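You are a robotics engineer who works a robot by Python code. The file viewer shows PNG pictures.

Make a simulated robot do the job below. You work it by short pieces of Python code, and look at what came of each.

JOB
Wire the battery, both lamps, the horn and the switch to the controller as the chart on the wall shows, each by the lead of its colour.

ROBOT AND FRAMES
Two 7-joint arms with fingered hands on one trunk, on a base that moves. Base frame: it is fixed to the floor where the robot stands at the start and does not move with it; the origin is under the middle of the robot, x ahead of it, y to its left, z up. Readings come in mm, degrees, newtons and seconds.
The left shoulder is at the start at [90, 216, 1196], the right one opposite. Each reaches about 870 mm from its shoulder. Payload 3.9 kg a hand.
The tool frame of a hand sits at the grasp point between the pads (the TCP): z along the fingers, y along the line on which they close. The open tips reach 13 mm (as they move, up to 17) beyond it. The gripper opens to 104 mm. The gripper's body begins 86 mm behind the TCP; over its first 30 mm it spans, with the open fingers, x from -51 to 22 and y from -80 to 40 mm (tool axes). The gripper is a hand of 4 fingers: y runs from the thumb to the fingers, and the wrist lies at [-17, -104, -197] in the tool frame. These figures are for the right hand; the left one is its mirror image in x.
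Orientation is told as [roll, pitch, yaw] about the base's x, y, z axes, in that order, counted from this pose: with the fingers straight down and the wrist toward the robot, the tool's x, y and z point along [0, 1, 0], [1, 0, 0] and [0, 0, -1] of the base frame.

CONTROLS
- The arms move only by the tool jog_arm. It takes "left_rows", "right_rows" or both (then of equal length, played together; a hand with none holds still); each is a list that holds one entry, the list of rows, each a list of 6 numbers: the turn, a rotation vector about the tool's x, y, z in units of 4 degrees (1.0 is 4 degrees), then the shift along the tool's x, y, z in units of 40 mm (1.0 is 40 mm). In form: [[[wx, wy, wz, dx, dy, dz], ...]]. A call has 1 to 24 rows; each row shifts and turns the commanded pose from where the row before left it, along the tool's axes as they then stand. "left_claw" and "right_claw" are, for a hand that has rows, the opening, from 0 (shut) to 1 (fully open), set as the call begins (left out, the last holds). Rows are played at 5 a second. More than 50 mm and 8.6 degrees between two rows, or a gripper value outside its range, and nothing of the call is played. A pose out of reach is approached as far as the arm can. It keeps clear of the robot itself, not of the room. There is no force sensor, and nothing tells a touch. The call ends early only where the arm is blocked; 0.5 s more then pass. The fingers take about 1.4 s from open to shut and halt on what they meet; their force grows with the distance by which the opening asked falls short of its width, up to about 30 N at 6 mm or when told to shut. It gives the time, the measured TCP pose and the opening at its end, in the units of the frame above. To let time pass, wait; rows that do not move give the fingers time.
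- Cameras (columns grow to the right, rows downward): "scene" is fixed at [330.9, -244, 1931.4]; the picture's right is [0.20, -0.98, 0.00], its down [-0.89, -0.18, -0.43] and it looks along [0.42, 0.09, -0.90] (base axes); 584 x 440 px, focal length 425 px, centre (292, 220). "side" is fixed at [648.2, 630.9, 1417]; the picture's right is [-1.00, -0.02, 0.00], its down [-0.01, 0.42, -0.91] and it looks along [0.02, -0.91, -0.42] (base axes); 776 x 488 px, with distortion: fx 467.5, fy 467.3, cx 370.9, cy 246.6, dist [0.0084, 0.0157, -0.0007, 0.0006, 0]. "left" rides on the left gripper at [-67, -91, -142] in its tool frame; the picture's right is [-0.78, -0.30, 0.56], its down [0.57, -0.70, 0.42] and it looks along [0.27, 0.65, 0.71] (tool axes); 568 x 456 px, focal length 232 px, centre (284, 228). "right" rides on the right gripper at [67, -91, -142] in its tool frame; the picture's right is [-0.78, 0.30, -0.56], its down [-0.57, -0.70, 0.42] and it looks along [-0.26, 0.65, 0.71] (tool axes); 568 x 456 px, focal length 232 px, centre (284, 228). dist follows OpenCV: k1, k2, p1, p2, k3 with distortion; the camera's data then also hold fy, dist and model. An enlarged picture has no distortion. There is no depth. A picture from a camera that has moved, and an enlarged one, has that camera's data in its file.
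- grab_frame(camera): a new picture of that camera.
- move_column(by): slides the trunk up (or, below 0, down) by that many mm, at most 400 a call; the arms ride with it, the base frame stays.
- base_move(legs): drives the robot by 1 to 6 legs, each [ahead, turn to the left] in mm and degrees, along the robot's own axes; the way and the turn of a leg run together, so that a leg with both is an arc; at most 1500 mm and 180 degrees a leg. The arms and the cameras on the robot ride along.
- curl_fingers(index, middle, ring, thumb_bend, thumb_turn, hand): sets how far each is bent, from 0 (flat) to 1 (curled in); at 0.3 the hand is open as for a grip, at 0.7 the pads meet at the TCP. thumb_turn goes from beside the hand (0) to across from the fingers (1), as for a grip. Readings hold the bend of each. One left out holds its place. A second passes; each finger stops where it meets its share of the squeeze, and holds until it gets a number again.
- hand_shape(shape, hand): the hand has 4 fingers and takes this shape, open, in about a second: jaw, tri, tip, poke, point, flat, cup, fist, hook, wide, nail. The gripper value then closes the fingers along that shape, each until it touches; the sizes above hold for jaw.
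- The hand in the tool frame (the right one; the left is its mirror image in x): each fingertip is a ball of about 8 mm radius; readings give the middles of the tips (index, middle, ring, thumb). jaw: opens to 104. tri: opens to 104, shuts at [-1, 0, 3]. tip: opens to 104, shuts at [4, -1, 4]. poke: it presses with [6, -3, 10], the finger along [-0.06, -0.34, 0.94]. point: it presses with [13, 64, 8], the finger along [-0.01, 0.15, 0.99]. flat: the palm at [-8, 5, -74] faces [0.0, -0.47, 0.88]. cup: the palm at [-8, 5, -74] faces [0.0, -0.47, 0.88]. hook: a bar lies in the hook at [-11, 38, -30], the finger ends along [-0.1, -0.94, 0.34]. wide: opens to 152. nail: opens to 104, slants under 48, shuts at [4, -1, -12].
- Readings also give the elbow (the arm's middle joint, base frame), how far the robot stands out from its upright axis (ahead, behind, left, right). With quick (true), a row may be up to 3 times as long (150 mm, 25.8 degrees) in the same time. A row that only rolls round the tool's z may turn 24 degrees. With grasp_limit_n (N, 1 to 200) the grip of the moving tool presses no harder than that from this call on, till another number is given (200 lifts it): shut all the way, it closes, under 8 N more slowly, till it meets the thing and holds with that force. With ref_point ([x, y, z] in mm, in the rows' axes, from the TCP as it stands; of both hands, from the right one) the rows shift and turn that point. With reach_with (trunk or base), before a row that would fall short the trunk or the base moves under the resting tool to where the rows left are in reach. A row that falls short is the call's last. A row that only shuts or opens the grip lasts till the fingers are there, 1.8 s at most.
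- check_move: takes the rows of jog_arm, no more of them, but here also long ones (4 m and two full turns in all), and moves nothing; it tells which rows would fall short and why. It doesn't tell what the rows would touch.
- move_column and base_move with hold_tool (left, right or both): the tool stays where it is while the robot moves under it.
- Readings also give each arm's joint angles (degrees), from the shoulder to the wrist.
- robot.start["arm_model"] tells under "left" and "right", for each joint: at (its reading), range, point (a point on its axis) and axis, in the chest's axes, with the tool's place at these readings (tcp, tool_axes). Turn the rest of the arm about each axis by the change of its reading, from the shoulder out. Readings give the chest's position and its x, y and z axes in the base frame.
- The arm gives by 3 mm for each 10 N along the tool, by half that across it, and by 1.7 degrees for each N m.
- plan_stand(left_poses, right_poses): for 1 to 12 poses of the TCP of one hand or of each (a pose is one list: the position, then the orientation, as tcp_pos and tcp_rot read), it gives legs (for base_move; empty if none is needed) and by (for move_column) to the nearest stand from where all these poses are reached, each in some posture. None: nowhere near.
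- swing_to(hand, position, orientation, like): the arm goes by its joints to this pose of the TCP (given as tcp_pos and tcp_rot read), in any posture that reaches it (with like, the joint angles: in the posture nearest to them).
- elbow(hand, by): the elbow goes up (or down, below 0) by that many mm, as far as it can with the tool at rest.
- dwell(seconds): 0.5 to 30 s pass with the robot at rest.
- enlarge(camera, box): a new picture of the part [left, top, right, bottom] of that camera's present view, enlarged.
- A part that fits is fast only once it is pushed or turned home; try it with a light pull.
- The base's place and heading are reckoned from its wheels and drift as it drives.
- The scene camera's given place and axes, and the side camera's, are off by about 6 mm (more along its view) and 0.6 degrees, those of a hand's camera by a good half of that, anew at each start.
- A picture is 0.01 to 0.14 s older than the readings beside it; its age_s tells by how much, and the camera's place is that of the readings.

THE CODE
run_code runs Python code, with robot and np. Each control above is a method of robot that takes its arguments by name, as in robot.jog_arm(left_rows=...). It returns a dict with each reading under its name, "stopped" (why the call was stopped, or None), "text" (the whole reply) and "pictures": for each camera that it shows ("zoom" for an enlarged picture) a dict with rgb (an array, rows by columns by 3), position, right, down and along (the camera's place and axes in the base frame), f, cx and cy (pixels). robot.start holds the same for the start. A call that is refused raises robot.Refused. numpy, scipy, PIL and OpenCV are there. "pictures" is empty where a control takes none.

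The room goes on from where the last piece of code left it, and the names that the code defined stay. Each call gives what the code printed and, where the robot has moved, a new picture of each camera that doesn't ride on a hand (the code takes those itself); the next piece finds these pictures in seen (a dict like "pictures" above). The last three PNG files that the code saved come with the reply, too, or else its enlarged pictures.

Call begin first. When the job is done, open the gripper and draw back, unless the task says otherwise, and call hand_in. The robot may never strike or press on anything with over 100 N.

Request:
begin()

```text
The code runs in /workdir/runs/start0.
time_s: 0.0
left_tcp_pos: [524.6, 43.7, 1223.8]
left_tcp_rot: [0.0, -0.1, -0.1]
left_finger_gap: 103.7
left_shape: jaw
left_bend: [0.3, 0.3, 0.3, 0.3, 0.98]
left_fingertips: [[-12.0, 58.3, 2.8], [11.6, 59.7, 3.3], [34.9, 60.4, -0.2], [0.6, -59.2, 1.0]]
left_joint angles: [100.7, 58.8, -56.0, 95.8, -99.8, 96.0, -122.3]
left_elbow: [318.3, 363.8, 1302.4]
right_tcp_pos: [434.3, -422.1, 1183.7]
right_tcp_rot: [0.0, 0.0, 0.0]
right_finger_gap: 103.3
right_shape: jaw
right_bend: [0.3, 0.3, 0.3, 0.3, 0.98]
right_fingertips: [[11.7, 59.7, 3.0], [-10.4, 59.7, 4.3], [-35.3, 58.7, 0.1], [0.0, -60.2, 1.2]]
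right_joint angles: [17.8, 64.2, 35.1, 125.8, 74.2, -115.1, 24.4]
right_elbow: [155.4, -487.4, 1081.7]
trunk travel left (down, up): [-625.0, 315.0]
robot x, y, heading: [-1.1, -0.3, 0.0]
stands out: [602.0, 235.0, 437.0, 562.0]
chest position: [1.0, 0.0, 1172.0]
chest axes: [[1.0, 0.0, -0.0002], [0.0, 1.0, 0.0001], [0.0002, -0.0001, 1.0]]
at 0 s; pictures: scene, side
```

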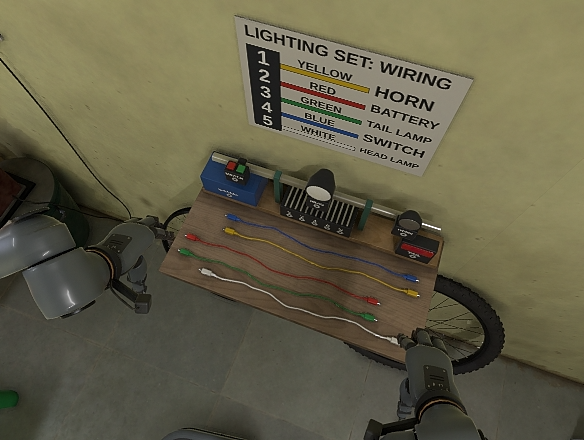

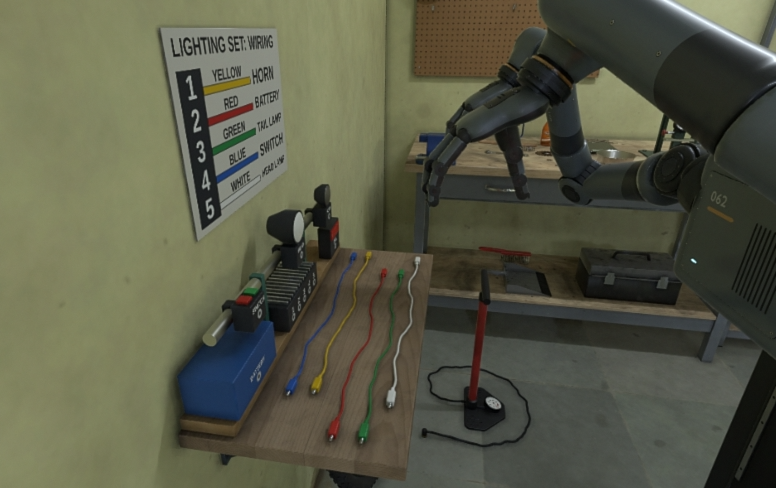

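```python
from PIL import Image
import cv2
print(robot.start.keys())
print(robot.start['arm_model'])
def save(p,name,scale=1):
    im=Image.fromarray(p['rgb'])
    if scale!=1: im=im.resize((int(im.width*scale),int(im.height*scale)),Image.LANCZOS)
    im.save(name)
r=robot.enlarge(camera='scene',box=[190,140,330,250]); z1=r['pictures']['zoom']; save(z1,'z1.png')
print({k:v for k,v in z1.items() if k!='rgb'}, z1['rgb'].shape)
r=robot.enlarge(camera='scene',box=[320,180,460,290]); z2=r['pictures']['zoom']; save(z2,'z2.png')
r=robot.enlarge(camera='scene',box=[150,130,460,370]); z3=r['pictures']['zoom']; save(z3,'z3.png')
```

```text
dict_keys(['stopped', 'text', 'time_s', 'left_tcp_pos', 'left_tcp_rot', 'left_finger_gap', 'left_shape', 'left_bend', 'left_fingertips', 'left_joint angles', 'left_elbow', 'right_tcp_pos', 'right_tcp_rot', 'right_finger_gap', 'right_shape', 'right_bend', 'right_fingertips', 'right_joint angles', 'right_elbow', 'trunk travel left (down, up)', 'robot x, y, heading', 'stands out', 'chest position', 'chest axes', 'pictures', 'arm_model'])
{'left': {'at': [100.67, 58.84, -56.01, 95.81, -99.84, 96.05, -122.29], 'range': [[-66.0, 170.0], [-23.0, 147.0], [-147.0, 147.0], [2.0, 144.0], [-164.0, 164.0], [-115.0, 115.0], [-172.0, 172.0]], 'point': [[69.8, 153.7, 0.1], [90.0, 216.0, 23.3], [153.7, 267.5, 51.8], [315.3, 364.4, 131.4], [377.9, 288.0, 186.5], [420.1, 60.3, 248.8], [453.2, 60.3, 204.9]], 'axis': [[0.0001, -0.9554, -0.2954], [-0.1852, -0.2903, 0.9388], [-0.7342, -0.5941, -0.3286], [0.5187, -0.1786, -0.8361], [-0.3615, 0.8404, -0.4039], [0.6747, 0.5348, 0.5087], [-0.6018, -0.0005, 0.7986]], 'slides': [False, False, False, False, False, False, False], 'tcp': [524.6, 43.6, 52.3], 'tool_axes': [[-0.0008, 1.0, 0.0], [1.0, 0.0008, 0.0], [0.0, 0.0, -1.0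]]}, 'right': {'at': [17.85, 64.2, 35.14, 125.84, 74.18, -115.07, 24.36], 'range': [[-66.0, 170.0], [-23.0, 147.0], [-147.0, 147.0], [2.0, 144.0], [-164.0, 164.0], [-115.0, 115.0], [-172.0, 172.0]], 'point': [[69.8, -153.4, 0.1], [76.1, -222.6, 1.0], [94.2, -299.9, -34.0], [155.9, -485.6, -93.7], [216.3, -469.6, 0.5], [330.2, -439.0, 209.3], [363.3, -439.0, 165.4]], 'axis': [[-0.0001, -0.9553, 0.2956], [-0.9518, -0.0906, -0.293], [0.2091, -0.8907, -0.4037], [-0.7313, -0.4165, 0.5402], [0.4039, 0.3737, 0.835], [0.3293, -0.911, 0.2484], [0.6019, -0.0001, -0.7985]], 'slides': [False, False, False, False, False, False, False], 'tcp': [434.7, -422.3, 12.8], 'tool_axes': [[0.0, 1.0, -0.0001], [1.0, 0.0, 0.0002], [0.0002, -0.0001, -1.0]]}}
{'position': array([ 330.9, -244. , 1931.4]), 'right': array([ 0.2027, -0.9792,  0.    ]), 'down': array([-0.886 , -0.1834, -0.4259]), 'along': array([ 0.4171,  0.0863, -0.9048]), 'f': 1700.5, 'cx': 420.0, 'cy': 320.0, 'age_s': 0.03} (440, 584, 3)
at 0 s; pictures: z1.png, z2.png, z3.png
```

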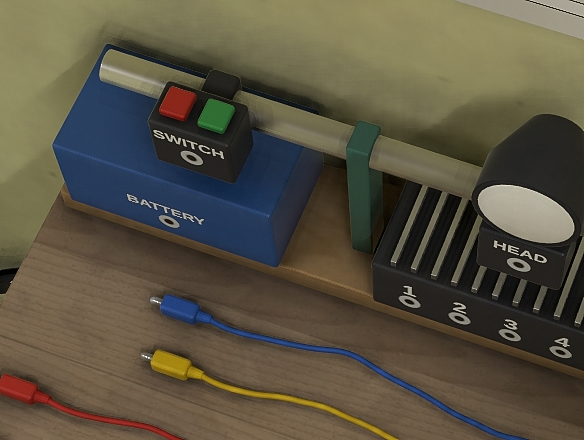

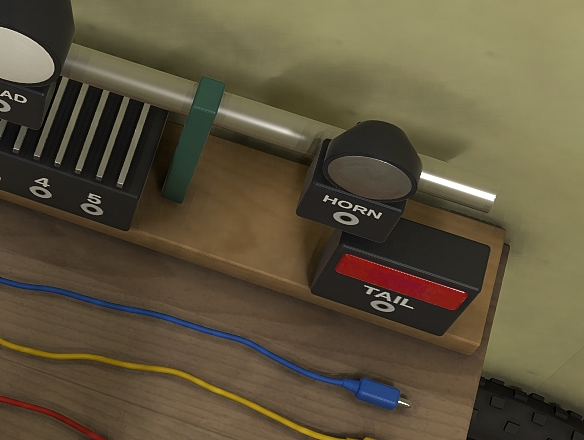

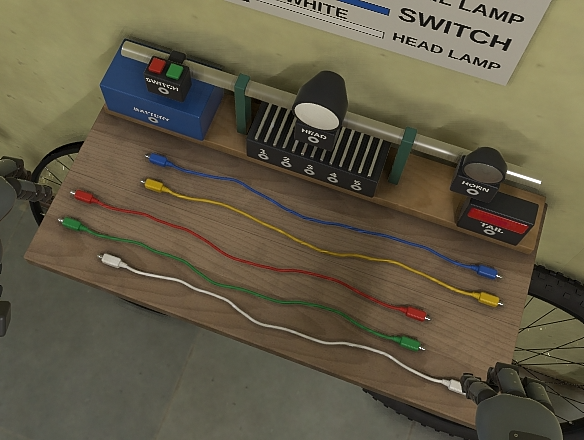

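```python
r=robot.enlarge(camera='side',box=[170,280,340,450]); s1=r['pictures']['zoom']; save(s1,'s1.png')
print({k:v for k,v in s1.items() if k!='rgb'}, s1['rgb'].shape)
r=robot.enlarge(camera='side',box=[240,180,440,340]); s2=r['pictures']['zoom']; save(s2,'s2.png')
r=robot.enlarge(camera='side',box=[270,350,430,460]); s3=r['pictures']['zoom']; save(s3,'s3.png')
print({k:v for k,v in robot.start['pictures']['side'].items() if k!='rgb'})
```

```text
{'position': array([ 648.2,  630.9, 1417. ]), 'right': array([-0.9998, -0.0215,  0.    ]), 'down': array([-0.0091,  0.4223, -0.9064]), 'along': array([ 0.0195, -0.9062, -0.4224]), 'f': 1341.8, 'cx': 720.3, 'cy': -96.0, 'age_s': 0.047} (487, 776, 3)
{'position': array([ 648.2,  630.9, 1417. ]), 'right': array([-0.9998, -0.0215,  0.    ]), 'down': array([-0.0091,  0.4223, -0.9064]), 'along': array([ 0.0195, -0.9062, -0.4224]), 'f': 467.5, 'cx': 370.9, 'cy': 246.6, 'fy': 467.3, 'dist': array([ 0.0084,  0.0157, -0.0007,  0.0006,  0.    ]), 'model': 'radial', 'age_s': 0.047}
at 0 s; pictures: s1.png, s2.png, s3.png
```

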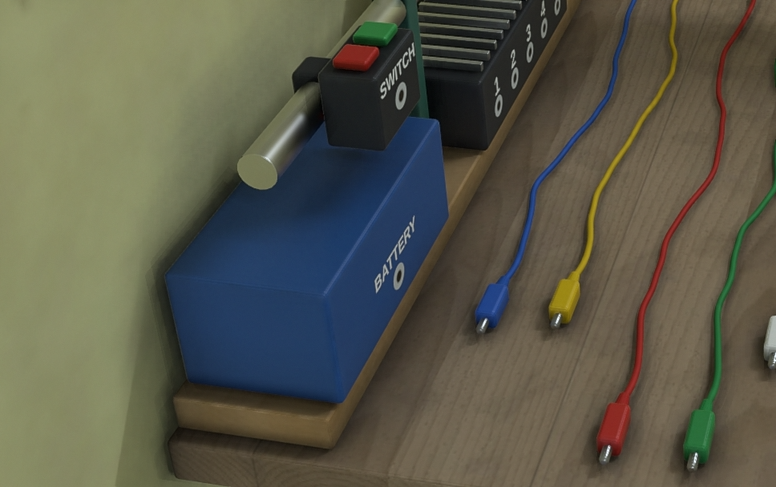

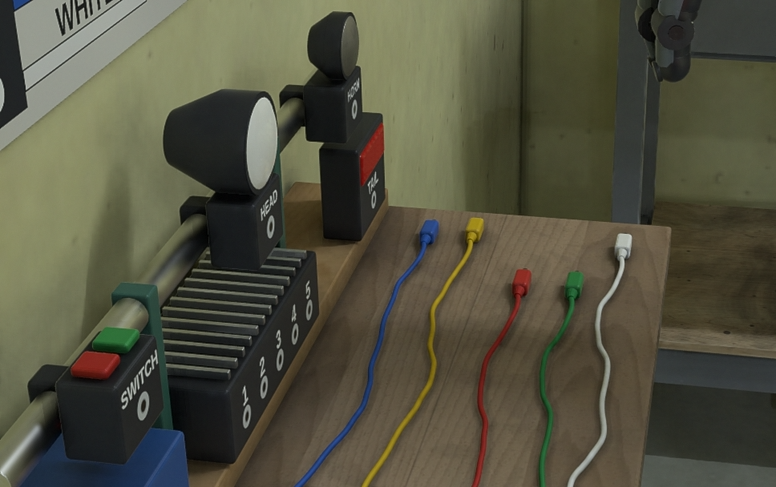

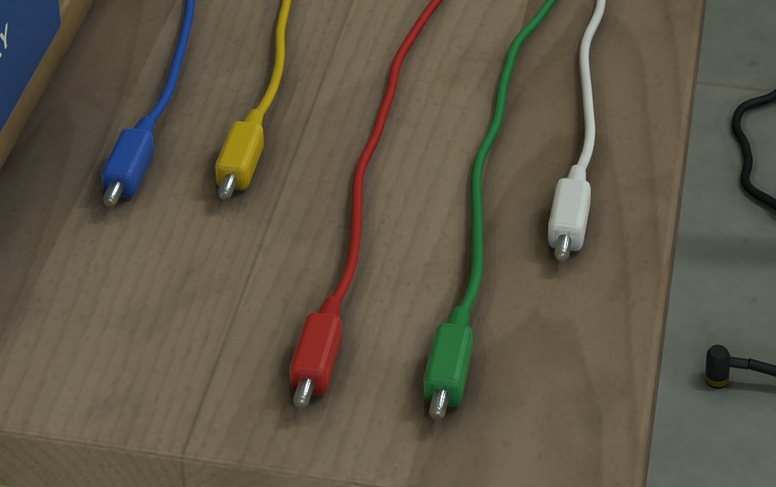

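```python
r=robot.grab_frame(camera='left'); l0=r['pictures']['left']; save(l0,'l0.png',1.5)
r=robot.grab_frame(camera='right'); r0=r['pictures']['right']; save(r0,'r0.png',1.5)
print({k:v for k,v in l0.items() if k!='rgb'})
print({k:v for k,v in r0.items() if k!='rgb'})
print(r['text'])
```

```text
{'position': array([ 434.7,  -24.8, 1367.4]), 'right': array([-0.2955, -0.7751, -0.5584]), 'down': array([-0.7022,  0.5726, -0.4232]), 'along': array([ 0.6478,  0.267 , -0.7135]), 'f': 231.6, 'cx': 284.0, 'cy': 228.0, 'age_s': 0.039}
{'position': array([ 344.8, -355.3, 1326.1]), 'right': array([ 0.2955, -0.7763,  0.5568]), 'down': array([-0.7023, -0.5717, -0.4243]), 'along': array([ 0.6477, -0.2657, -0.7141]), 'f': 231.6, 'cx': 284.0, 'cy': 228.0, 'age_s': 0.042}
taken
at 0 s; pictures: l0.png, r0.png
```

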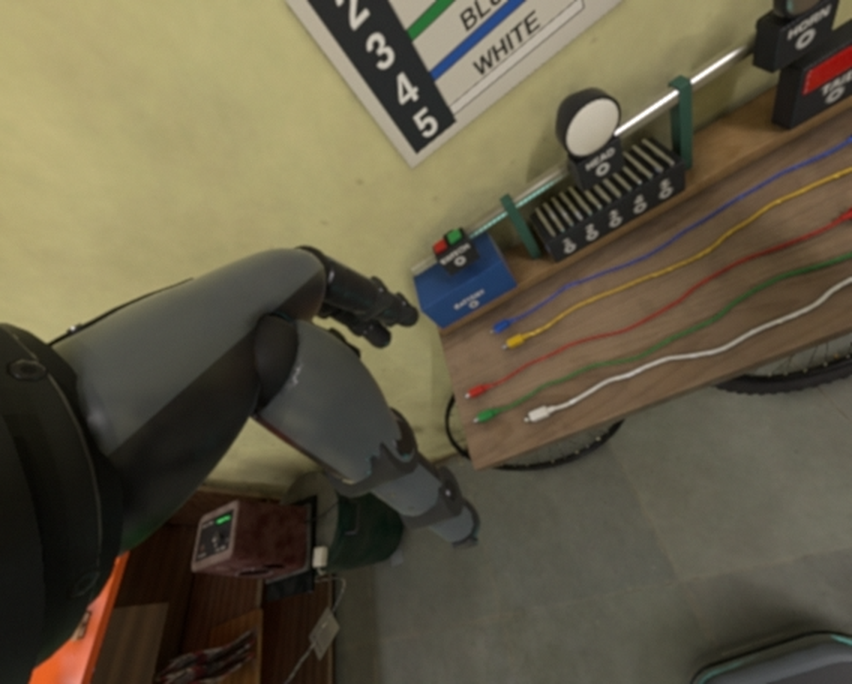

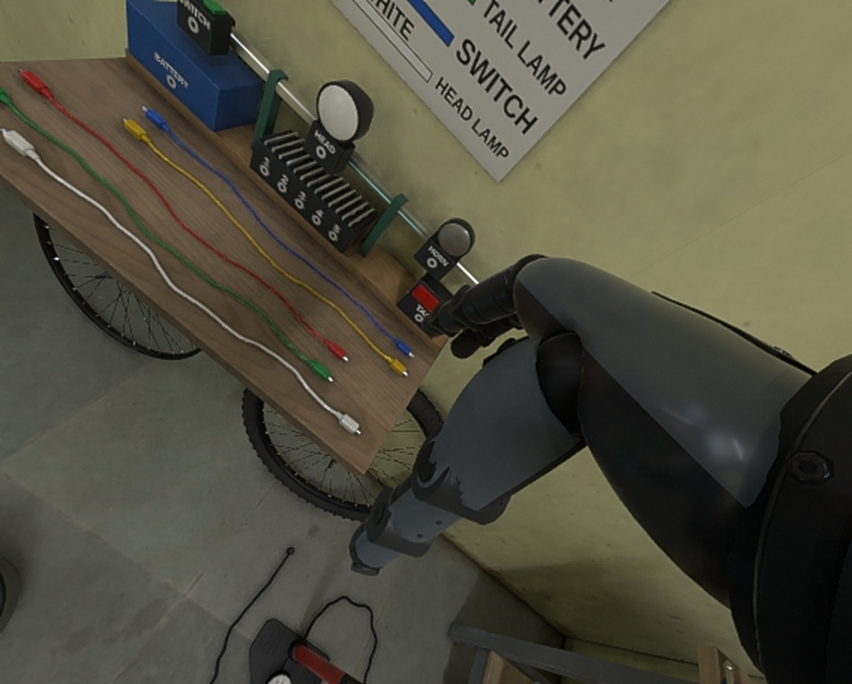

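```python
r=robot.enlarge(camera='scene',box=[225,5,480,185]); c=r['pictures']['zoom']; save(c,'c.png')
r=robot.enlarge(camera='left',box=[265,90,465,290]); l1=r['pictures']['zoom']; save(l1,'l1.png',1.5)
r=robot.enlarge(camera='right',box=[130,60,330,300]); r1=r['pictures']['zoom']; save(r1,'r1.png',1.5)
print({k:v for k,v in l1.items() if k!='rgb'}, l1['rgb'].shape)
print({k:v for k,v in r1.items() if k!='rgb'}, r1['rgb'].shape)
```

```text
{'position': array([ 434.7,  -24.8, 1367.4]), 'right': array([-0.2955, -0.7751, -0.5584]), 'down': array([-0.7022,  0.5726, -0.4232]), 'along': array([ 0.6478,  0.267 , -0.7135]), 'f': 528.1, 'cx': 99.3, 'cy': 314.6, 'age_s': 0.039} (456, 568, 3)
{'position': array([ 344.8, -355.3, 1326.1]), 'right': array([ 0.2955, -0.7763,  0.5568]), 'down': array([-0.7023, -0.5717, -0.4243]), 'along': array([ 0.6477, -0.2657, -0.7141]), 'f': 440.0, 'cx': 386.6, 'cy': 319.2, 'age_s': 0.042} (456, 568, 3)
at 0 s; pictures: c.png, l1.png, r1.png
```

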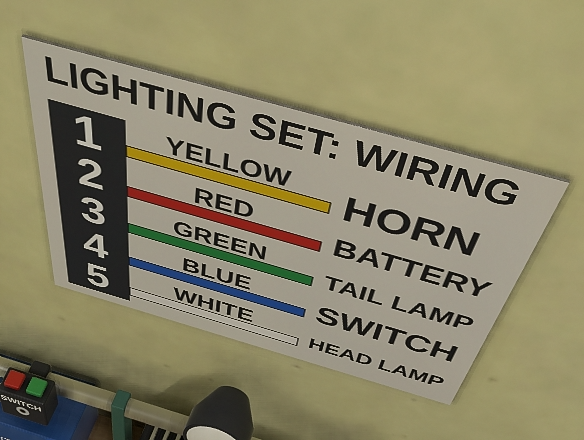

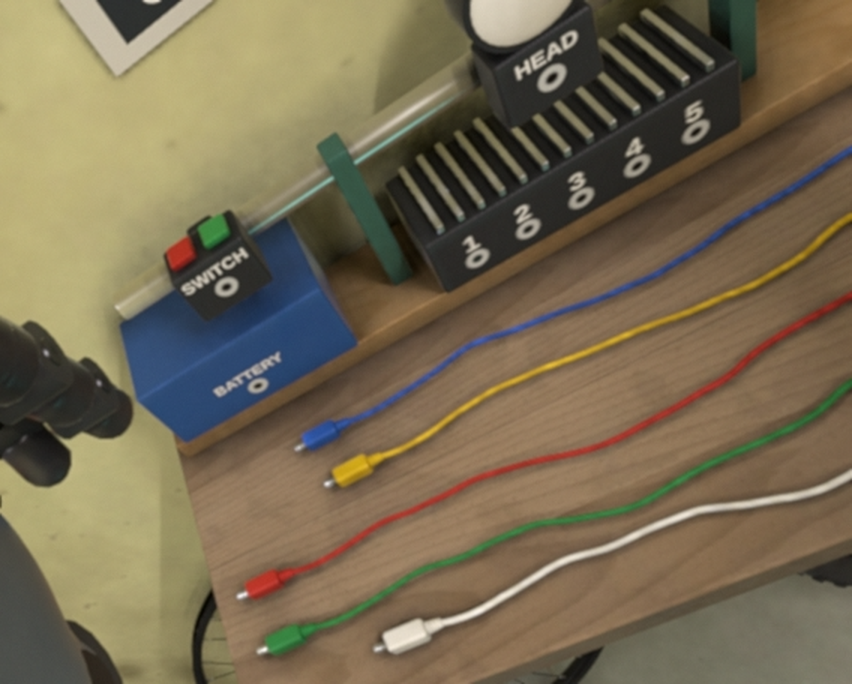

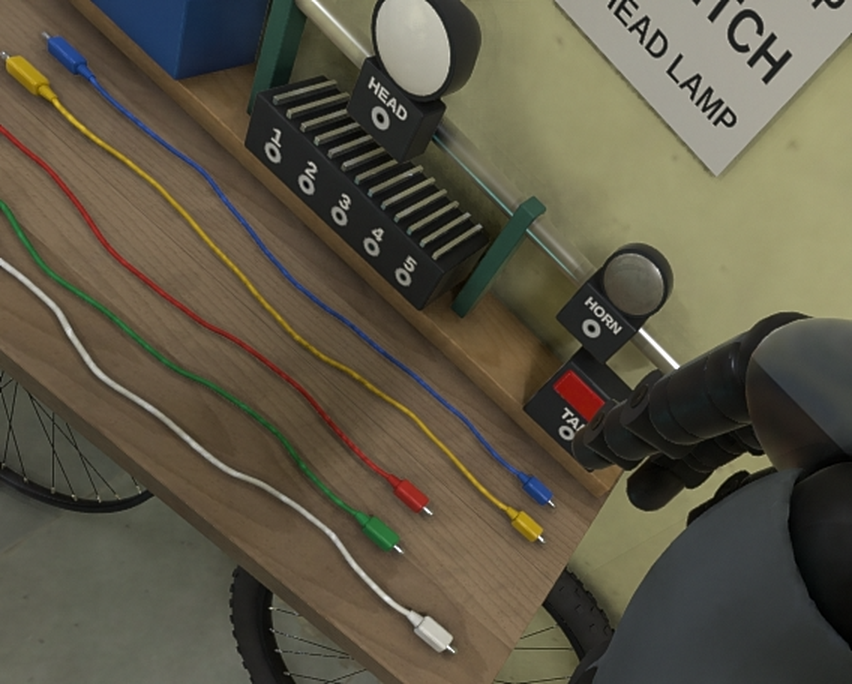

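```python
def ray(p,u,v):
    d=p['along']+p['right']*(u-p['cx'])/p['f']+p['down']*(v-p['cy'])/p.get('fy',p['f'])
    return np.array(p['position'],float), d/np.linalg.norm(d)
def proj(p,X):
    d=np.array(X,float)-p['position']; z=d@p['along']
    return np.array([p['cx']+p['f']*(d@p['right'])/z, p['cy']+p.get('fy',p['f'])*(d@p['down'])/z])
def tri(obs):
    A=np.zeros((3,3));b=np.zeros(3);rs=[]
    for p,u,v in obs:
        o,d=ray(p,u,v);M=np.eye(3)-np.outer(d,d);A+=M;b+=M@o;rs.append((o,M))
    X=np.linalg.solve(A,b)
    return X,[round(float(np.linalg.norm(M@(X-o))),1) for o,M in rs]
def onz(p,u,v,z):
    o,d=ray(p,u,v);return o+d*(z-o[2])/d[2]
np.set_printoptions(precision=1,suppress=True,linewidth=150)
k=1.5
P={
'1':[(z1,409,301),(s1,498,105),(l1,478/k,258/k),(r1,273/k,153/k)],
'2':[(z1,459,318),(s1,514,78),(l1,528/k,229/k),(r1,307/k,185/k)],
'3':[(z1,510,335),(s1,529,52),(l1,581/k,197/k),(r1,340/k,216/k)],
'4':[(z1,561,352),(s2,295,333),(l1,637/k,165/k),(r1,372/k,246/k)],
'5':[(z2,92,210),(s2,309,309),(l1,696/k,131/k),(r1,404/k,277/k)],
'head':[(z1,519,265),(s2,270,226),(l1,552/k,77/k),(r1,380/k,118/k)],
'switch':[(z1,191,158),(s1,401,95),(l1,226/k,287/k)],
'batt':[(z1,169,221),(s1,399,275),(l1,258/k,385/k)],
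'horn':[(z2,346,218),(s2,354,109),(r1,591/k,328/k)],
'tail':[(z2,383,306),(s2,374,199),(r1,568/k,433/k)],
'blueL':[(z3,157,159),(s3,128,162),(l1,321/k,435/k),(r1,67/k,56/k)],
'yelL':[(z3,153,185),(s3,240,155),(l1,352/k,470/k),(r1,27/k,75/k)],
'redL':[(z3,85,197),(s3,316,352),(l1,264/k,585/k)],
'grnL':[(z3,72,224),(s3,448,365),(l1,285/k,640/k)],
'whtL':[(z3,111,260),(s3,570,213),(l1,407/k,637/k)],
'blueR':[(z3,487,271),(s2,429,232),(r1,538/k,490/k)],
'yelR':[(z3,489,299),(s2,475,229),(r1,527/k,526/k)],
'redR':[(z3,416,313),(s2,522,280),(r1,412/k,496/k)],
'grnR':[(z3,409,343),(s2,574,284),(r1,381/k,533/k)],
'whtR':[(z3,455,386),(s2,623,245),(r1,434/k,634/k)],
}
W={}
for n,o in P.items():
    W[n],e=tri(o);print(n,W[n],e)
```

```text
1 [ 820.1 -140.5  905.7] [5.8, 3.4, 8.8, 6.3]
2 [ 814.9 -175.7  905.3] [6.0, 3.5, 9.0, 6.5]
3 [ 809.6 -211.3  905.5] [6.0, 3.6, 9.5, 6.4]
4 [ 803.5 -246.4  906.2] [5.6, 3.7, 9.3, 6.4]
5 [ 798.  -282.   905.7] [6.2, 3.4, 9.6, 6.9]
head [ 808.9 -211.2 1008.2] [5.2, 3.4, 8.7, 5.9]
switch [ 839.1    7.1 1012.7] [3.6, 4.2, 7.2]
batt [843.9  36.3 911.6] [4.0, 4.1, 7.7]
horn [ 773.7 -427.8 1005.1] [5.7, 0.6, 5.6]
tail [ 765.3 -477.5  903.1] [6.7, 0.5, 6.8]
blueL [799.2  18.6 871.2] [6.1, 3.9, 8.6, 6.3]
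yelL [756.9  14.  871.5] [5.8, 3.8, 8.6, 5.3]
redL [717.2 111.2 874.7] [4.4, 3.2, 7.2]
grnL [672.6 116.  874.4] [4.2, 3.1, 7.1]
whtL [630.8  44.2 874.6] [3.6, 3.3, 6.8]
blueR [ 719.5 -486.1  867.7] [6.4, 0.9, 6.2]
yelR [ 679.1 -491.6  868.1] [5.9, 0.6, 5.7]
redR [ 638.4 -394.   869.4] [5.8, 0.9, 5.3]
grnR [ 596.  -389.7  868.6] [5.4, 0.7, 5.0]
whtR [ 550.7 -459.2  869.5] [8.0, 0.6, 7.8]
at 0 s; pictures: none, as the robot has not moved
```

```python
from scipy.spatial.transform import Rotation as Rot
import time
R0=np.array([[0,1,0],[1,0,0],[0,0,-1.]]).T
def rpy2R(r): return Rot.from_euler('xyz',r,degrees=True).as_matrix()@R0
def R2rpy(R): return Rot.from_matrix(R@R0.T).as_euler('xyz',degrees=True)
S=dict(robot.start)
def upd(r):
    for k_,v in r.items():
        if k_ not in('pictures','text'): S[k_]=v
    if r.get('stopped'): print('STOPPED:',r['stopped'])
    return r
def pose(h): return np.array(S[h+'_tcp_pos'],float), rpy2R(S[h+'_tcp_rot'])
def claw(h,v,n=1,lim=None):
    kw={h+'_rows':[[[0]*6]*n],h+'_claw':v}
    if lim: kw['grasp_limit_n']=lim
    return upd(robot.jog_arm(**kw))
def zoom(cam,box):
    return robot.enlarge(camera=cam,box=[int(round(b)) for b in box])['pictures']['zoom']
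def grab(cam): return robot.grab_frame(camera=cam)['pictures'][cam]
def mosaic(ps,name,cols=2,scale=1):
    ims=[Image.fromarray(p['rgb'] if isinstance(p,dict) else p) for p in ps]
    w=max(i.width for i in ims);h=max(i.height for i in ims)
    rows=(len(ims)+cols-1)//cols
    M=Image.new('RGB',(w*cols,h*rows))
    for i,im in enumerate(ims): M.paste(im,((i%cols)*w,(i//cols)*h))
    if scale!=1: M=M.resize((int(M.width*scale),int(M.height*scale)),Image.LANCZOS)
    M.save(name)
ims=[]
for sh in ['tip','tri','nail']:
    r=upd(robot.hand_shape(shape=sh,hand='left'))
    print(sh,S['left_finger_gap'],S['left_bend'],S['left_fingertips'])
    for v in [0.4,0.25,0.15]:
        r=claw('left',v,3)
        print('  ',v,S['left_finger_gap'],S['left_bend'],S['left_fingertips'])
    ims.append(zoom('side',[400,40,620,230])); ims.append(grab('left'))
print(r['text'])
mosaic(ims,'m.png')
```

```text
tip 98.0 [0.32, 0.9, 0.92, 0.3, 0.98] [[-12.4, 57.3, 2.9], [11.9, -3.5, -40.7], [30.1, -7.8, -48.2], [0.6, -59.2, 1.0]]
   0.4 42.0 [0.55, 0.93, 0.95, 0.55, 1.0] [[-8.8, 28.1, 3.6], [10.8, -2.8, -46.2], [30.2, -6.8, -53.7], [-0.1, -30.8, 3.4]]
   0.25 25.6 [0.61, 0.93, 0.95, 0.61, 1.0] [[-9.0, 20.2, 3.7], [10.8, -2.8, -46.2], [30.2, -6.8, -53.7], [-0.2, -21.3, 2.7]]
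   0.15 14.0 [0.66, 0.93, 0.95, 0.65, 1.0] [[-8.1, 14.5, 3.7], [11.4, -4.6, -45.6], [30.2, -6.8, -53.7], [-0.5, -15.6, 3.1]]
tri 101.6 [0.32, 0.34, 0.95, 0.34, 0.97] [[-12.0, 55.9, 3.6], [11.3, 55.5, 4.5], [30.2, -6.8, -53.7], [-0.4, -58.9, 0.9]]
   0.4 40.9 [0.54, 0.54, 0.95, 0.54, 1.0] [[-9.3, 27.1, 4.2], [10.9, 29.0, 4.3], [30.2, -6.8, -53.7], [-0.7, -29.8, 3.1]]
   0.25 24.0 [0.6, 0.6, 0.95, 0.61, 1.0] [[-9.7, 21.5, 3.6], [11.1, 21.4, 3.4], [30.2, -6.8, -53.7], [0.4, -21.0, 2.9]]
   0.15 14.3 [0.64, 0.64, 0.95, 0.65, 1.0] [[-7.9, 16.2, 4.0], [10.5, 15.1, 3.8], [30.2, -6.8, -53.7], [0.3, -15.0, 2.6]]
nail 95.1 [0.32, 0.91, 0.95, 0.35, 0.98] [[-12.0, 56.2, 4.5], [10.6, -4.1, -41.6], [30.2, -6.8, -53.7], [0.3, -59.2, 0.6]]
   0.4 41.7 [0.64, 0.93, 0.95, 0.43, 1.0] [[-10.0, 27.8, -11.2], [11.0, -3.5, -45.7], [30.2, -6.8, -53.7], [-1.1, -28.9, -12.5]]
   0.25 25.5 [0.71, 0.93, 0.95, 0.5, 1.0] [[-8.9, 18.9, -12.9], [11.0, -3.5, -45.7], [30.2, -6.8, -53.7], [-0.3, -20.4, -13.2]]
   0.15 14.1 [0.73, 0.93, 0.95, 0.5, 1.0] [[-8.0, 14.2, -12.5], [11.0, -3.5, -45.7], [30.2, -6.8, -53.7], [-0.3, -17.9, -13.9]]
time_s: 16.8
left_tcp_pos: [524.5, 43.7, 1223.8]
left_tcp_rot: [0.0, -0.1, -0.1]
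left_finger_gap: 14.1
left_shape: nail
left_bend: [0.73, 0.93, 0.95, 0.5, 1.0]
left_fingertips: [[-8.0, 14.2, -12.5], [11.0, -3.5, -45.7], [30.2, -6.8, -53.7], [-0.3, -17.9, -13.9]]
left_joint angles: [100.7, 58.8, -56.0, 95.8, -99.8, 96.0, -122.3]
left_elbow: [318.3, 363.8, 1302.4]
right_tcp_pos: [434.3, -422.1, 1183.7]
right_tcp_rot: [0.0, 0.0, 0.0]
right_finger_gap: 103.3
right_shape: jaw
right_bend: [0.3, 0.3, 0.3, 0.3, 0.98]
right_fingertips: [[11.7, 59.7, 3.0], [-10.4, 59.7, 4.3], [-35.3, 58.7, 0.1], [0.0, -60.2, 1.2]]
right_joint angles: [17.8, 64.2, 35.1, 125.8, 74.2, -115.1, 24.4]
right_elbow: [155.4, -487.4, 1081.7]
left joints allow a turn about the tool's z of: [40.0, -110.0]
trunk travel left (down, up): [-625.0, 315.0]
robot x, y, heading: [-1.1, -0.3, 0.0]
stands out: [583.0, 235.0, 437.0, 562.0]
chest position: [1.0, 0.0, 1172.0]
chest axes: [[1.0, 0.0, -0.0001], [0.0, 1.0, 0.0001], [0.0001, -0.0001, 1.0]]
at 17 s; pictures: scene, side, m.png
```

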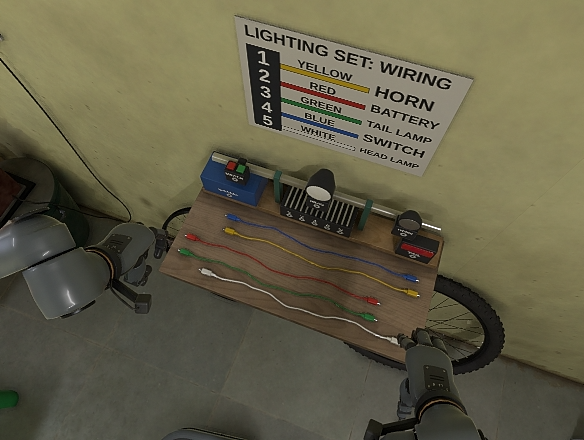

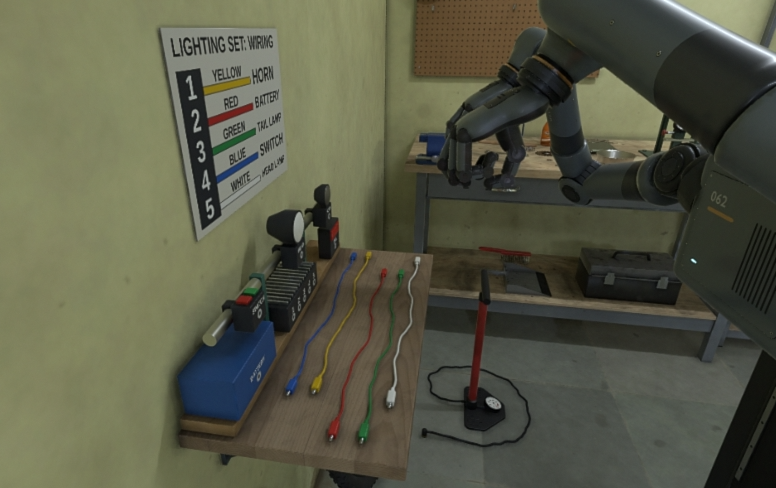

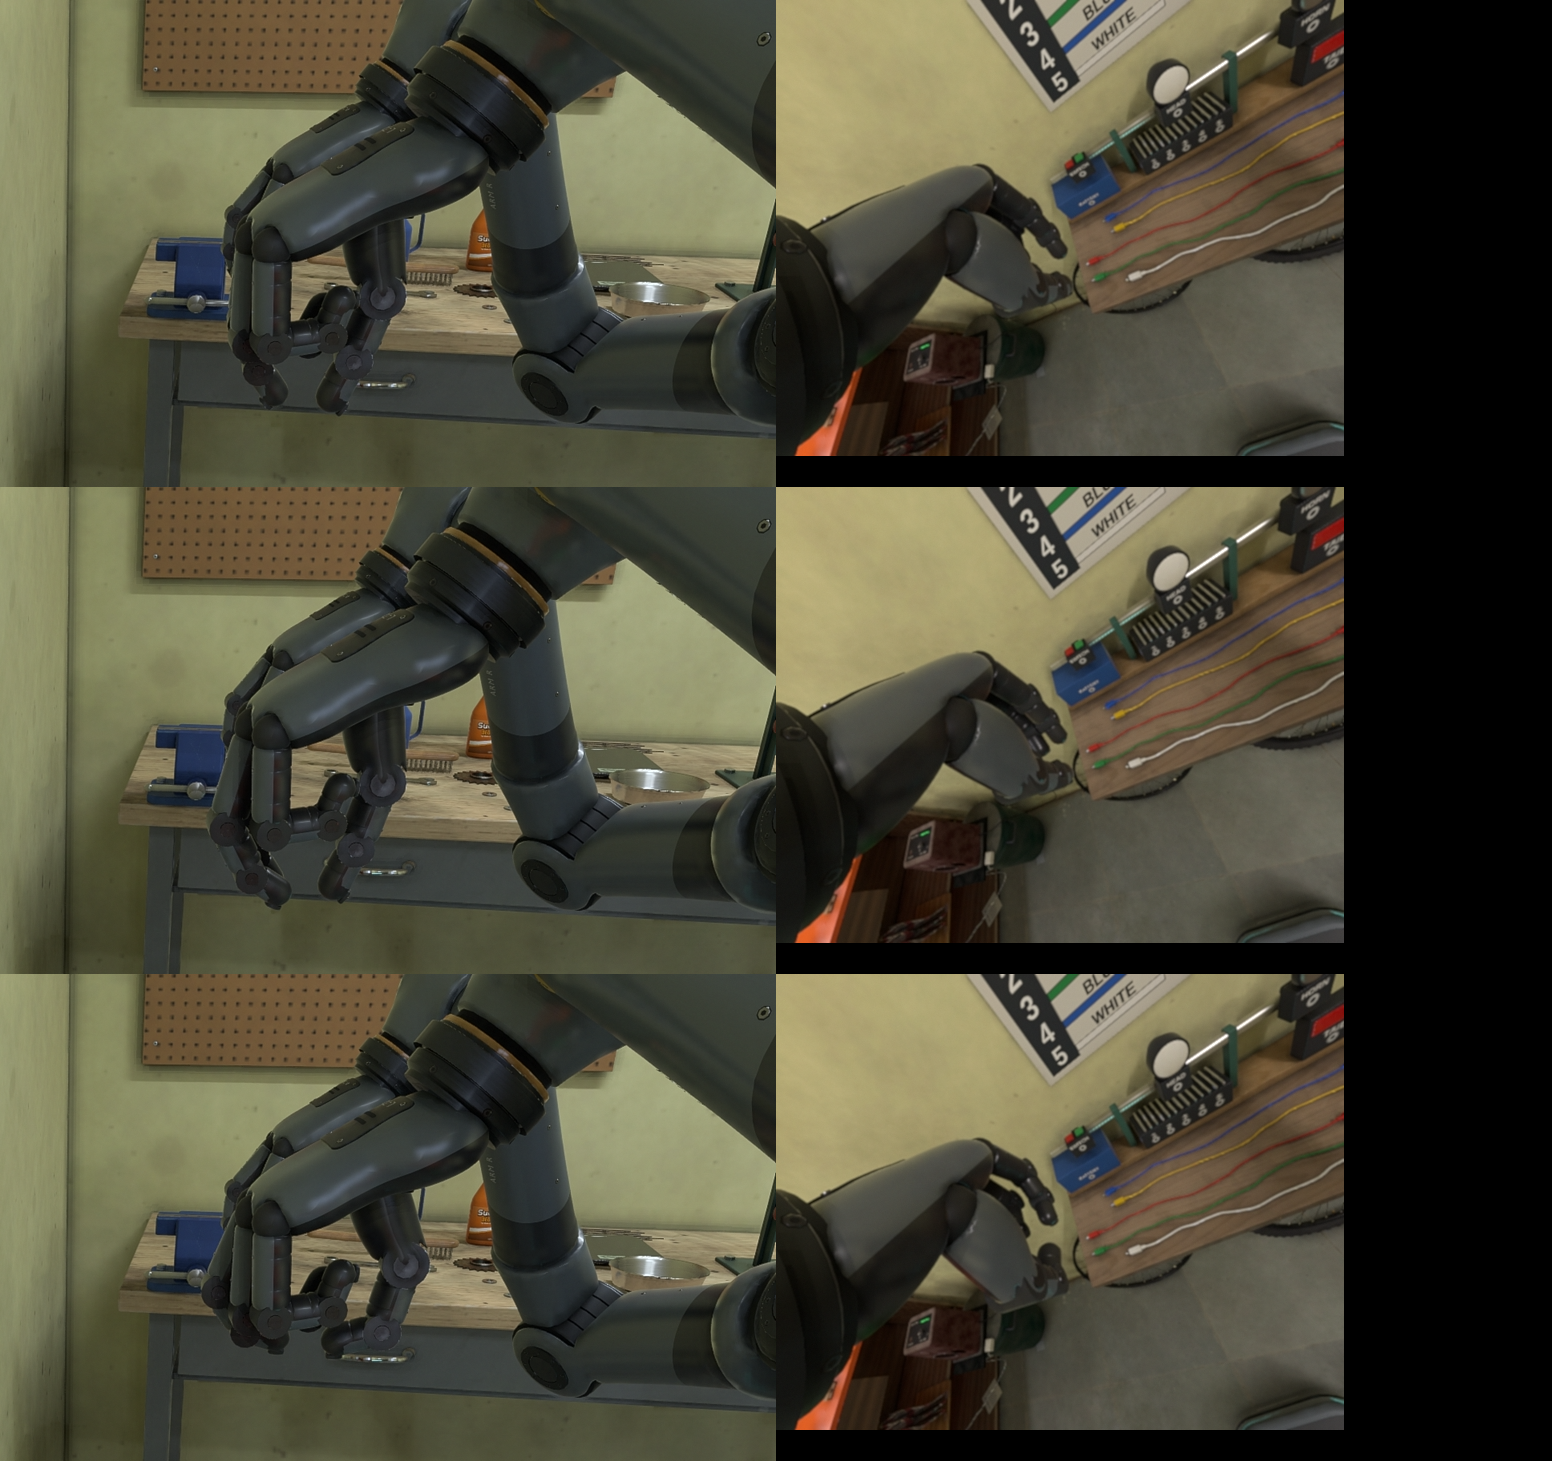

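```python
from scipy.optimize import least_squares
AM=robot.start['arm_model']
def unit(v): v=np.array(v,float); return v/np.linalg.norm(v)
def rod(a,t):
    K=np.array([[0,-a[2],a[1]],[a[2],0,-a[0]],[-a[1],a[0],0]]);return np.eye(3)+np.sin(t)*K+(1-np.cos(t))*K@K
AX={h:np.array([unit(a) for a in AM[h]['axis']]) for h in AM}
PT={h:np.array(AM[h]['point']) for h in AM}
def fk(h,q,full=False):
    m=AM[h];R=np.eye(3);t=np.zeros(3);pts=[];axs=[]
    for i in range(7):
        pts.append(R@PT[h][i]+t);axs.append(R@AX[h][i])
        Ri=rod(AX[h][i],np.radians(q[i]-m['at'][i]))
        t=R@(PT[h][i]-Ri@PT[h][i])+t;R=R@Ri
    p=R@np.array(m['tcp'])+t;Rt=R@np.array(m['tool_axes']).T
    return (p,Rt,np.array(pts),np.array(axs)) if full else (p,Rt)
def ik(h,p,R,q0,iters=60):
    rg=np.array(AM[h]['range']);q=np.array(q0,float);mid=rg.mean(1);half=(rg[:,1]-rg[:,0])/2
    for it in range(iters):
        pp,RR,pts,axs=fk(h,q,True)
        e=np.r_[(p-pp)/300,Rot.from_matrix(R@RR.T).as_rotvec()]
        J=np.vstack([np.cross(axs,pp-pts).T/300,axs.T])
        Ji=J.T@np.linalg.inv(J@J.T+1e-3*np.eye(6))
        g=-((q-mid)/half)**5*0.25*(it<iters-12)
        dq=Ji@e+(np.eye(7)-Ji@J)@g
        dq*=min(1,0.4/(np.abs(dq).max()+1e-9))
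        q=np.clip(q+np.degrees(dq),rg[:,0],rg[:,1])
    pp,RR=fk(h,q);err=np.linalg.norm(p-pp)+300*np.linalg.norm(Rot.from_matrix(R@RR.T).as_rotvec())
    return q,err,np.minimum(q-rg[:,0],rg[:,1]-q).min()
def Rz(a): return rod(np.array([0,0,1.]),np.radians(a))
def gframe(h,t=20):
    s=1 if h=='right' else -1
    u=unit([8*s,30,0.6]);z=np.array([0,0,1.]);z=unit(z-u*(z@u));e=s*np.cross(u,z)
    t=np.radians(t);p=np.cos(t)*e+np.sin(t)*z;d=np.cos(t)*z-np.sin(t)*e
    return np.array([4.*s,-0.5,3.4]),np.c_[p,np.cross(d,p),d]
def wframe(yaw,roll=0,pitch=0):
    return Rz(yaw)@rod(np.array([0,1.,0]),np.radians(pitch))@rod(np.array([1.,0,0]),np.radians(roll))@np.diag([1,-1,-1.])
def gpose(h,X,yaw,roll=0,t=20):
    c,G=gframe(h,t);R=wframe(yaw,roll)@G.T
    return np.array(X,float)-R@c,R
rng=np.random.default_rng(0)
def best_ik(h,p,R,base,n=5):
    B=Rz(base[2]);pc=B.T@(p-np.array([base[0],base[1],base[3]]));Rc=B.T@R
    rg=np.array(AM[h]['range']);best=None
    for i in range(n):
        q0=[40,50,0,80,0,0,0]+rng.uniform(-1,1,7)*[40,30,60,20,120,80,120]
        q,e,m=ik(h,pc,Rc,q0,40)
        if e<3 and (best is None or m>best[1]): best=(q,m)
    return best
nrm=Rz(-8.8)@[1,0,0]
t0=time.time()
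for base in [(150,-50,-9,1172),(200,-200,-9,1172),(200,-200,-9,1300)]:
    print(base)
    for h in ['right','left']:
        out=[]
        for n in ['batt','switch','1','3','5','head','horn','tail']:
            b=best_ik(h,*gpose(h,W[n]-14*nrm,-8.8),base,4);out.append(f"{n}:{'-' if b is None else int(b[1])}")
        for n in (['blueL','grnL','whtL'] if h=='right' else ['blueR','redR','whtR']):
            b=best_ik(h,*gpose(h,W[n],81 if h=='right' else -99),base,4);out.append(f"{n}:{'-' if b is None else int(b[1])}")
        print(' ',h,out)
print(time.time()-t0)
sd=robot.start['pictures']['side'];sc=robot.start['pictures']['scene']
print('pump',onz(sd,485,408,0),'hose',onz(sd,425,432,0),onz(sd,530,420,0))
print('table corners',[onz(sc,u,v,862) for u,v in [(160,270),(403,364),(436,268),(197,194)]])
print('base front',onz(sc,200,429,300),onz(sc,245,438,300),onz(sc,165,436,300))
```

```text
(150, -50, -9, 1172)
  right ['batt:-', 'switch:-', '1:1', '3:1', '5:6', 'head:-', 'horn:21', 'tail:16', 'blueL:30', 'grnL:27', 'whtL:41']
  left ['batt:8', 'switch:21', '1:15', '3:-', '5:-', 'head:4', 'horn:-', 'tail:-', 'blueR:-', 'redR:23', 'whtR:9']
(200, -200, -9, 1172)
  right ['batt:-', 'switch:-', '1:-', '3:14', '5:-', 'head:8', 'horn:-', 'tail:24', 'blueL:8', 'grnL:0', 'whtL:16']
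  left ['batt:22', 'switch:5', '1:2', '3:25', '5:20', 'head:18', 'horn:-', 'tail:-', 'blueR:36', 'redR:27', 'whtR:14']
(200, -200, -9, 1300)
  right ['batt:-', 'switch:-', '1:-', '3:-', '5:2', 'head:-', 'horn:3', 'tail:30', 'blueL:-', 'grnL:-', 'whtL:3']
  left ['batt:20', 'switch:11', '1:26', '3:25', '5:25', 'head:0', 'horn:-', 'tail:-', 'blueR:24', 'redR:33', 'whtR:17']
6.87749719619751
pump [ 209.6 -844.2    0. ] hose [ 467.3 -712.     0. ] [  42.9 -782.5    0. ]
table corners [array([610.8, 169. , 862. ]), array([ 504.1, -480. ,  862. ]), array([ 763.8, -542.6,  862. ]), array([849.3, 141. , 862. ])]
base front [239.6  60.6 300. ] [244.2 -98.  300. ] [194.6 171.6 300. ]
at 17 s; pictures: none, as the robot has not moved
```

```python
upd(robot.hand_shape(shape='tip',hand='left')); claw('left',0.3,2)
upd(robot.hand_shape(shape='tip',hand='right')); claw('right',0.15,4)
print(S['right_fingertips'],S['right_finger_gap'])
a=zoom('scene',[350,320,510,440]); 
def mark(p,Xs,col=(255,0,255),r=4):
    im=p['rgb'].copy()
    for X in Xs:
        u,v=proj(p,X);cv2.circle(im,(int(round(u)),int(round(v))),r,col,1)
    return im
b=zoom('scene',[40,190,200,330])
mosaic([mark(a,[r0['position'],pose('right')[0]]),mark(b,[l0['position'],pose('left')[0]])],'m.png',2,1.4)
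```

```text
[[8.2, 13.6, 4.8], [-11.1, -3.6, -45.3], [-30.1, -7.5, -54.3], [-0.2, -16.6, 3.1]] 11.6
at 23 s; pictures: scene, side, m.png
```

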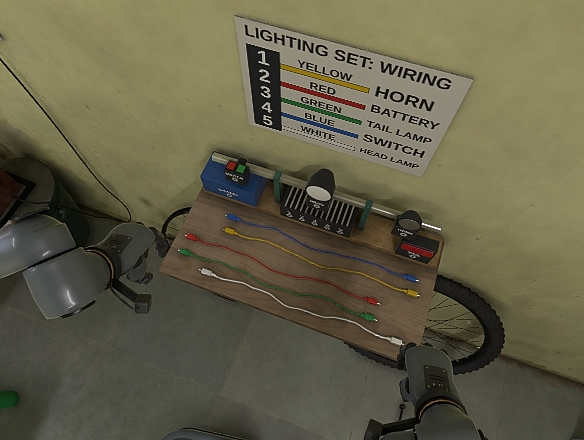

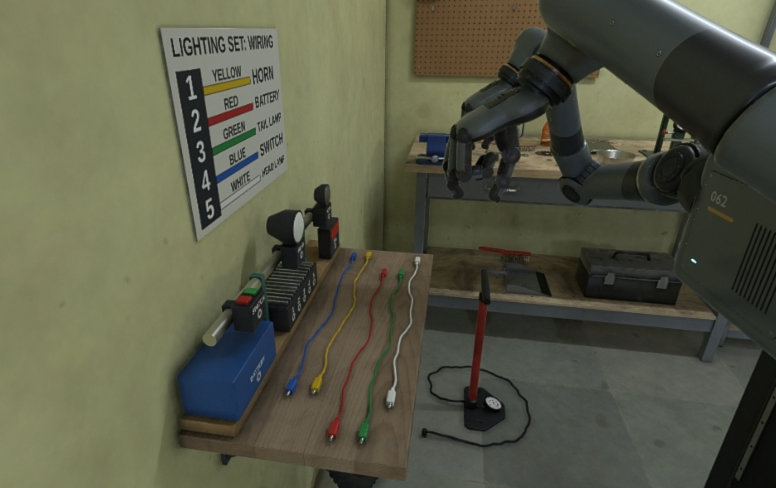

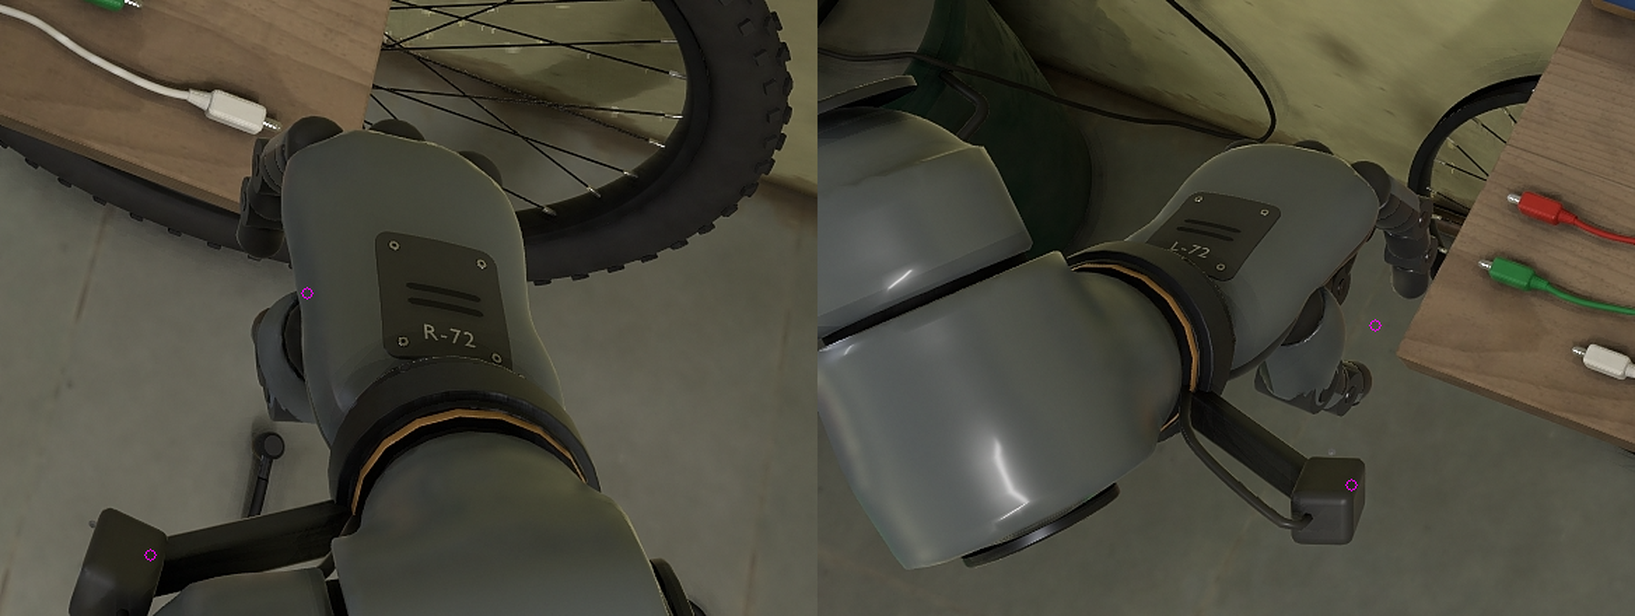

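```python
t0=time.time()
def sroll(h,r): return r if h=='right' else -r   # positive: wrist goes toward the finger side
p,R=gpose('right',W['3'],-8.8,sroll('right',35)); print('flange',R@[0,.6,.8],'cam',p+R@[70,-99,-150]-W['3'])
for base in [(200,-200,-9,1172),(250,-200,-9,1250),(250,-100,-9,1250),(250,-300,-9,1250)]:
    print(base)
    for h in ['right','left']:
      for roll in [0,20,40]:
        out=[]
        for n in ['batt','switch','1','3','5','head','horn','tail']:
            b=best_ik(h,*gpose(h,W[n]-14*nrm,-8.8,sroll(h,roll)),base,5);out.append(f"{n}:{'-' if b is None else int(b[1])}")
        if roll==0:
          for n in (['blueL','grnL','whtL'] if h=='right' else ['blueR','redR','whtR']):
            b=best_ik(h,*gpose(h,W[n],81 if h=='right' else -99),base,5);out.append(f"{n}:{'-' if b is None else int(b[1])}")
        print(' ',h,roll,' '.join(out))
print(time.time()-t0)
```

```text
flange [ 0.1 -0.1 -1. ] cam [ 26.4 -37.4 188.4]
(200, -200, -9, 1172)
  right 0 batt:- switch:- 1:- 3:13 5:19 head:9 horn:19 tail:24 blueL:12 grnL:- whtL:5
  right 20 batt:- switch:- 1:21 3:29 5:- head:18 horn:25 tail:41
  right 40 batt:- switch:- 1:39 3:41 5:46 head:37 horn:37 tail:43
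  left 0 batt:26 switch:5 1:22 3:21 5:20 head:18 horn:- tail:- blueR:36 redR:33 whtR:33
  left 20 batt:7 switch:24 1:0 3:- 5:30 head:- horn:- tail:10
  left 40 batt:33 switch:33 1:38 3:47 5:43 head:- horn:37 tail:32
(250, -200, -9, 1250)
  right 0 batt:- switch:- 1:- 3:10 5:22 head:16 horn:20 tail:27 blueL:10 grnL:- whtL:3
  right 20 batt:- switch:- 1:24 3:1 5:31 head:14 horn:- tail:4
  right 40 batt:- switch:- 1:39 3:50 5:51 head:34 horn:36 tail:44
  left 0 batt:14 switch:19 1:5 3:29 5:- head:- horn:10 tail:- blueR:29 redR:27 whtR:18
  left 20 batt:44 switch:30 1:4 3:31 5:2 head:- horn:- tail:8
  left 40 batt:39 switch:42 1:45 3:40 5:53 head:42 horn:43 tail:30
(250, -100, -9, 1250)
  right 0 batt:- switch:- 1:9 3:0 5:25 head:9 horn:3 tail:29 blueL:31 grnL:11 whtL:14
  right 20 batt:- switch:17 1:2 3:36 5:31 head:29 horn:1 tail:40
  right 40 batt:21 switch:35 1:12 3:34 5:4 head:38 horn:43 tail:48
  left 0 batt:9 switch:26 1:19 3:- 5:5 head:- horn:- tail:- blueR:7 redR:21 whtR:7
  left 20 batt:38 switch:32 1:36 3:40 5:32 head:33 horn:- tail:-
  left 40 batt:45 switch:41 1:38 3:11 5:47 head:45 horn:24 tail:0
(250, -300, -9, 1250)
  right 0 batt:- switch:- 1:- 3:- 5:10 head:- horn:22 tail:22 blueL:- grnL:- whtL:-
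  right 20 batt:- switch:- 1:- 3:18 5:30 head:25 horn:- tail:2
  right 40 batt:- switch:- 1:16 3:35 5:42 head:36 horn:36 tail:8
  left 0 batt:31 switch:21 1:25 3:13 5:2 head:9 horn:19 tail:12 blueR:30 redR:23 whtR:25
  left 20 batt:39 switch:36 1:39 3:6 5:42 head:29 horn:30 tail:33
  left 40 batt:54 switch:45 1:42 3:41 5:42 head:36 horn:46 tail:50
19.42027759552002
at 23 s; pictures: none, as the robot has not moved
```

```python
def mkrows(p0,Ra,p1,Rb,step=25,astep=6,ref=None):
    # straight line of the point ref (tool coords), slerp of the turn
    ref=np.zeros(3) if ref is None else np.array(ref,float)
    rv=Rot.from_matrix(Ra.T@Rb).as_rotvec();a0=p0+Ra@ref;a1=p1+Rb@ref
    n=int(max(1,np.ceil(max(np.linalg.norm(p1-p0),np.linalg.norm(a1-a0))/step),np.ceil(np.degrees(np.linalg.norm(rv))/astep)))
    rows=[];pp,RR=p0,Ra
    for i in range(1,n+1):
        Rn=Ra@Rot.from_rotvec(rv*i/n).as_matrix();pn=a0+(a1-a0)*i/n-Rn@ref
        rows.append([float(x) for x in np.r_[np.degrees(rv)/n/4,RR.T@(pn-pp)/40]]);pp,RR=pn,Rn
    return rows
def perr(h,p,R):
    a,B=pose(h);return p-a,np.degrees(Rot.from_matrix(R@B.T).as_rotvec())
def play(h,rows,**kw):
    for i in range(0,len(rows),24):
        r=upd(robot.jog_arm(**{h+'_rows':[rows[i:i+24]]},**kw))
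        if r.get('stopped'): return r
    return r
def move(h,p,R=None,step=25,astep=6,quiet=False,**kw):
    p0,Ra=pose(h);R=Ra if R is None else R;p=np.array(p,float)
    r=play(h,mkrows(p0,Ra,p,R,step,astep),**kw)
    e,a=perr(h,p,R)
    if not quiet or np.linalg.norm(e)>3: print(h,'at',pose(h)[0],'err',e,a,'q',np.round(S[h+'_joint angles']).astype(int))
    return r
def chk(h,p,R,step=40,astep=8):
    p0,Ra=pose(h);rows=mkrows(p0,Ra,np.array(p,float),R,step,astep)
    if len(rows)>24: rows=mkrows(p0,Ra,np.array(p,float),R,step*2,astep*2)
    return robot.check_move(**{h+'_rows':[rows]})['text']
print(chk('left',[470,150,1230],rpy2R([0,0,-25])))
r=move('left',[470,150,1230],rpy2R([0,0,-25]))
print(r['text'])
```

```text
every row is in reach
left fingertips at the last pose, as now bent (base frame): [[486.0, 132.0, 1227.0], [472.0, 161.0, 1277.0], [476.0, 180.0, 1285.0], [448.0, 160.0, 1228.0]]
left at [ 471.3  149.7 1230.3] err [-1.3  0.3 -0.3] [0.1 0.  0.1] q [  82   86  -42  108  -79   83 -157]
time_s: 24.4
left_tcp_pos: [471.3, 149.7, 1230.3]
left_tcp_rot: [-0.1, -0.1, -25.1]
left_finger_gap: 29.7
left_shape: tip
left_bend: [0.59, 0.93, 0.95, 0.59, 1.0]
left_fingertips: [[-8.9, 21.8, 4.2], [10.9, -3.8, -44.8], [30.2, -6.8, -53.7], [-0.4, -24.0, 2.4]]
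left_joint angles: [82.5, 85.6, -41.5, 108.3, -79.1, 83.4, -156.9]
left_elbow: [216.0, 467.7, 1271.6]
right_tcp_pos: [434.4, -421.7, 1183.7]
right_tcp_rot: [0.0, 0.0, 0.0]
right_finger_gap: 12.5
right_shape: tip
right_bend: [0.64, 0.93, 0.95, 0.65, 1.0]
right_fingertips: [[8.2, 13.6, 4.8], [-11.1, -3.6, -45.3], [-30.1, -7.5, -54.3], [-0.2, -16.6, 3.1]]
right_joint angles: [17.9, 64.2, 35.1, 125.8, 74.2, -115.0, 24.3]
right_elbow: [155.4, -487.4, 1081.7]
left joints allow a turn about the tool's z of: [10.0, -150.0]
trunk travel left (down, up): [-625.0, 315.0]
robot x, y, heading: [-1.1, -0.3, 0.0]
stands out: [523.0, 235.0, 536.0, 561.0]
chest position: [0.8, 0.4, 1172.0]
chest axes: [[1.0, 0.0002, 0.0], [-0.0002, 1.0, -0.0003], [0.0, 0.0003, 1.0]]
at 24 s; pictures: scene, side
```

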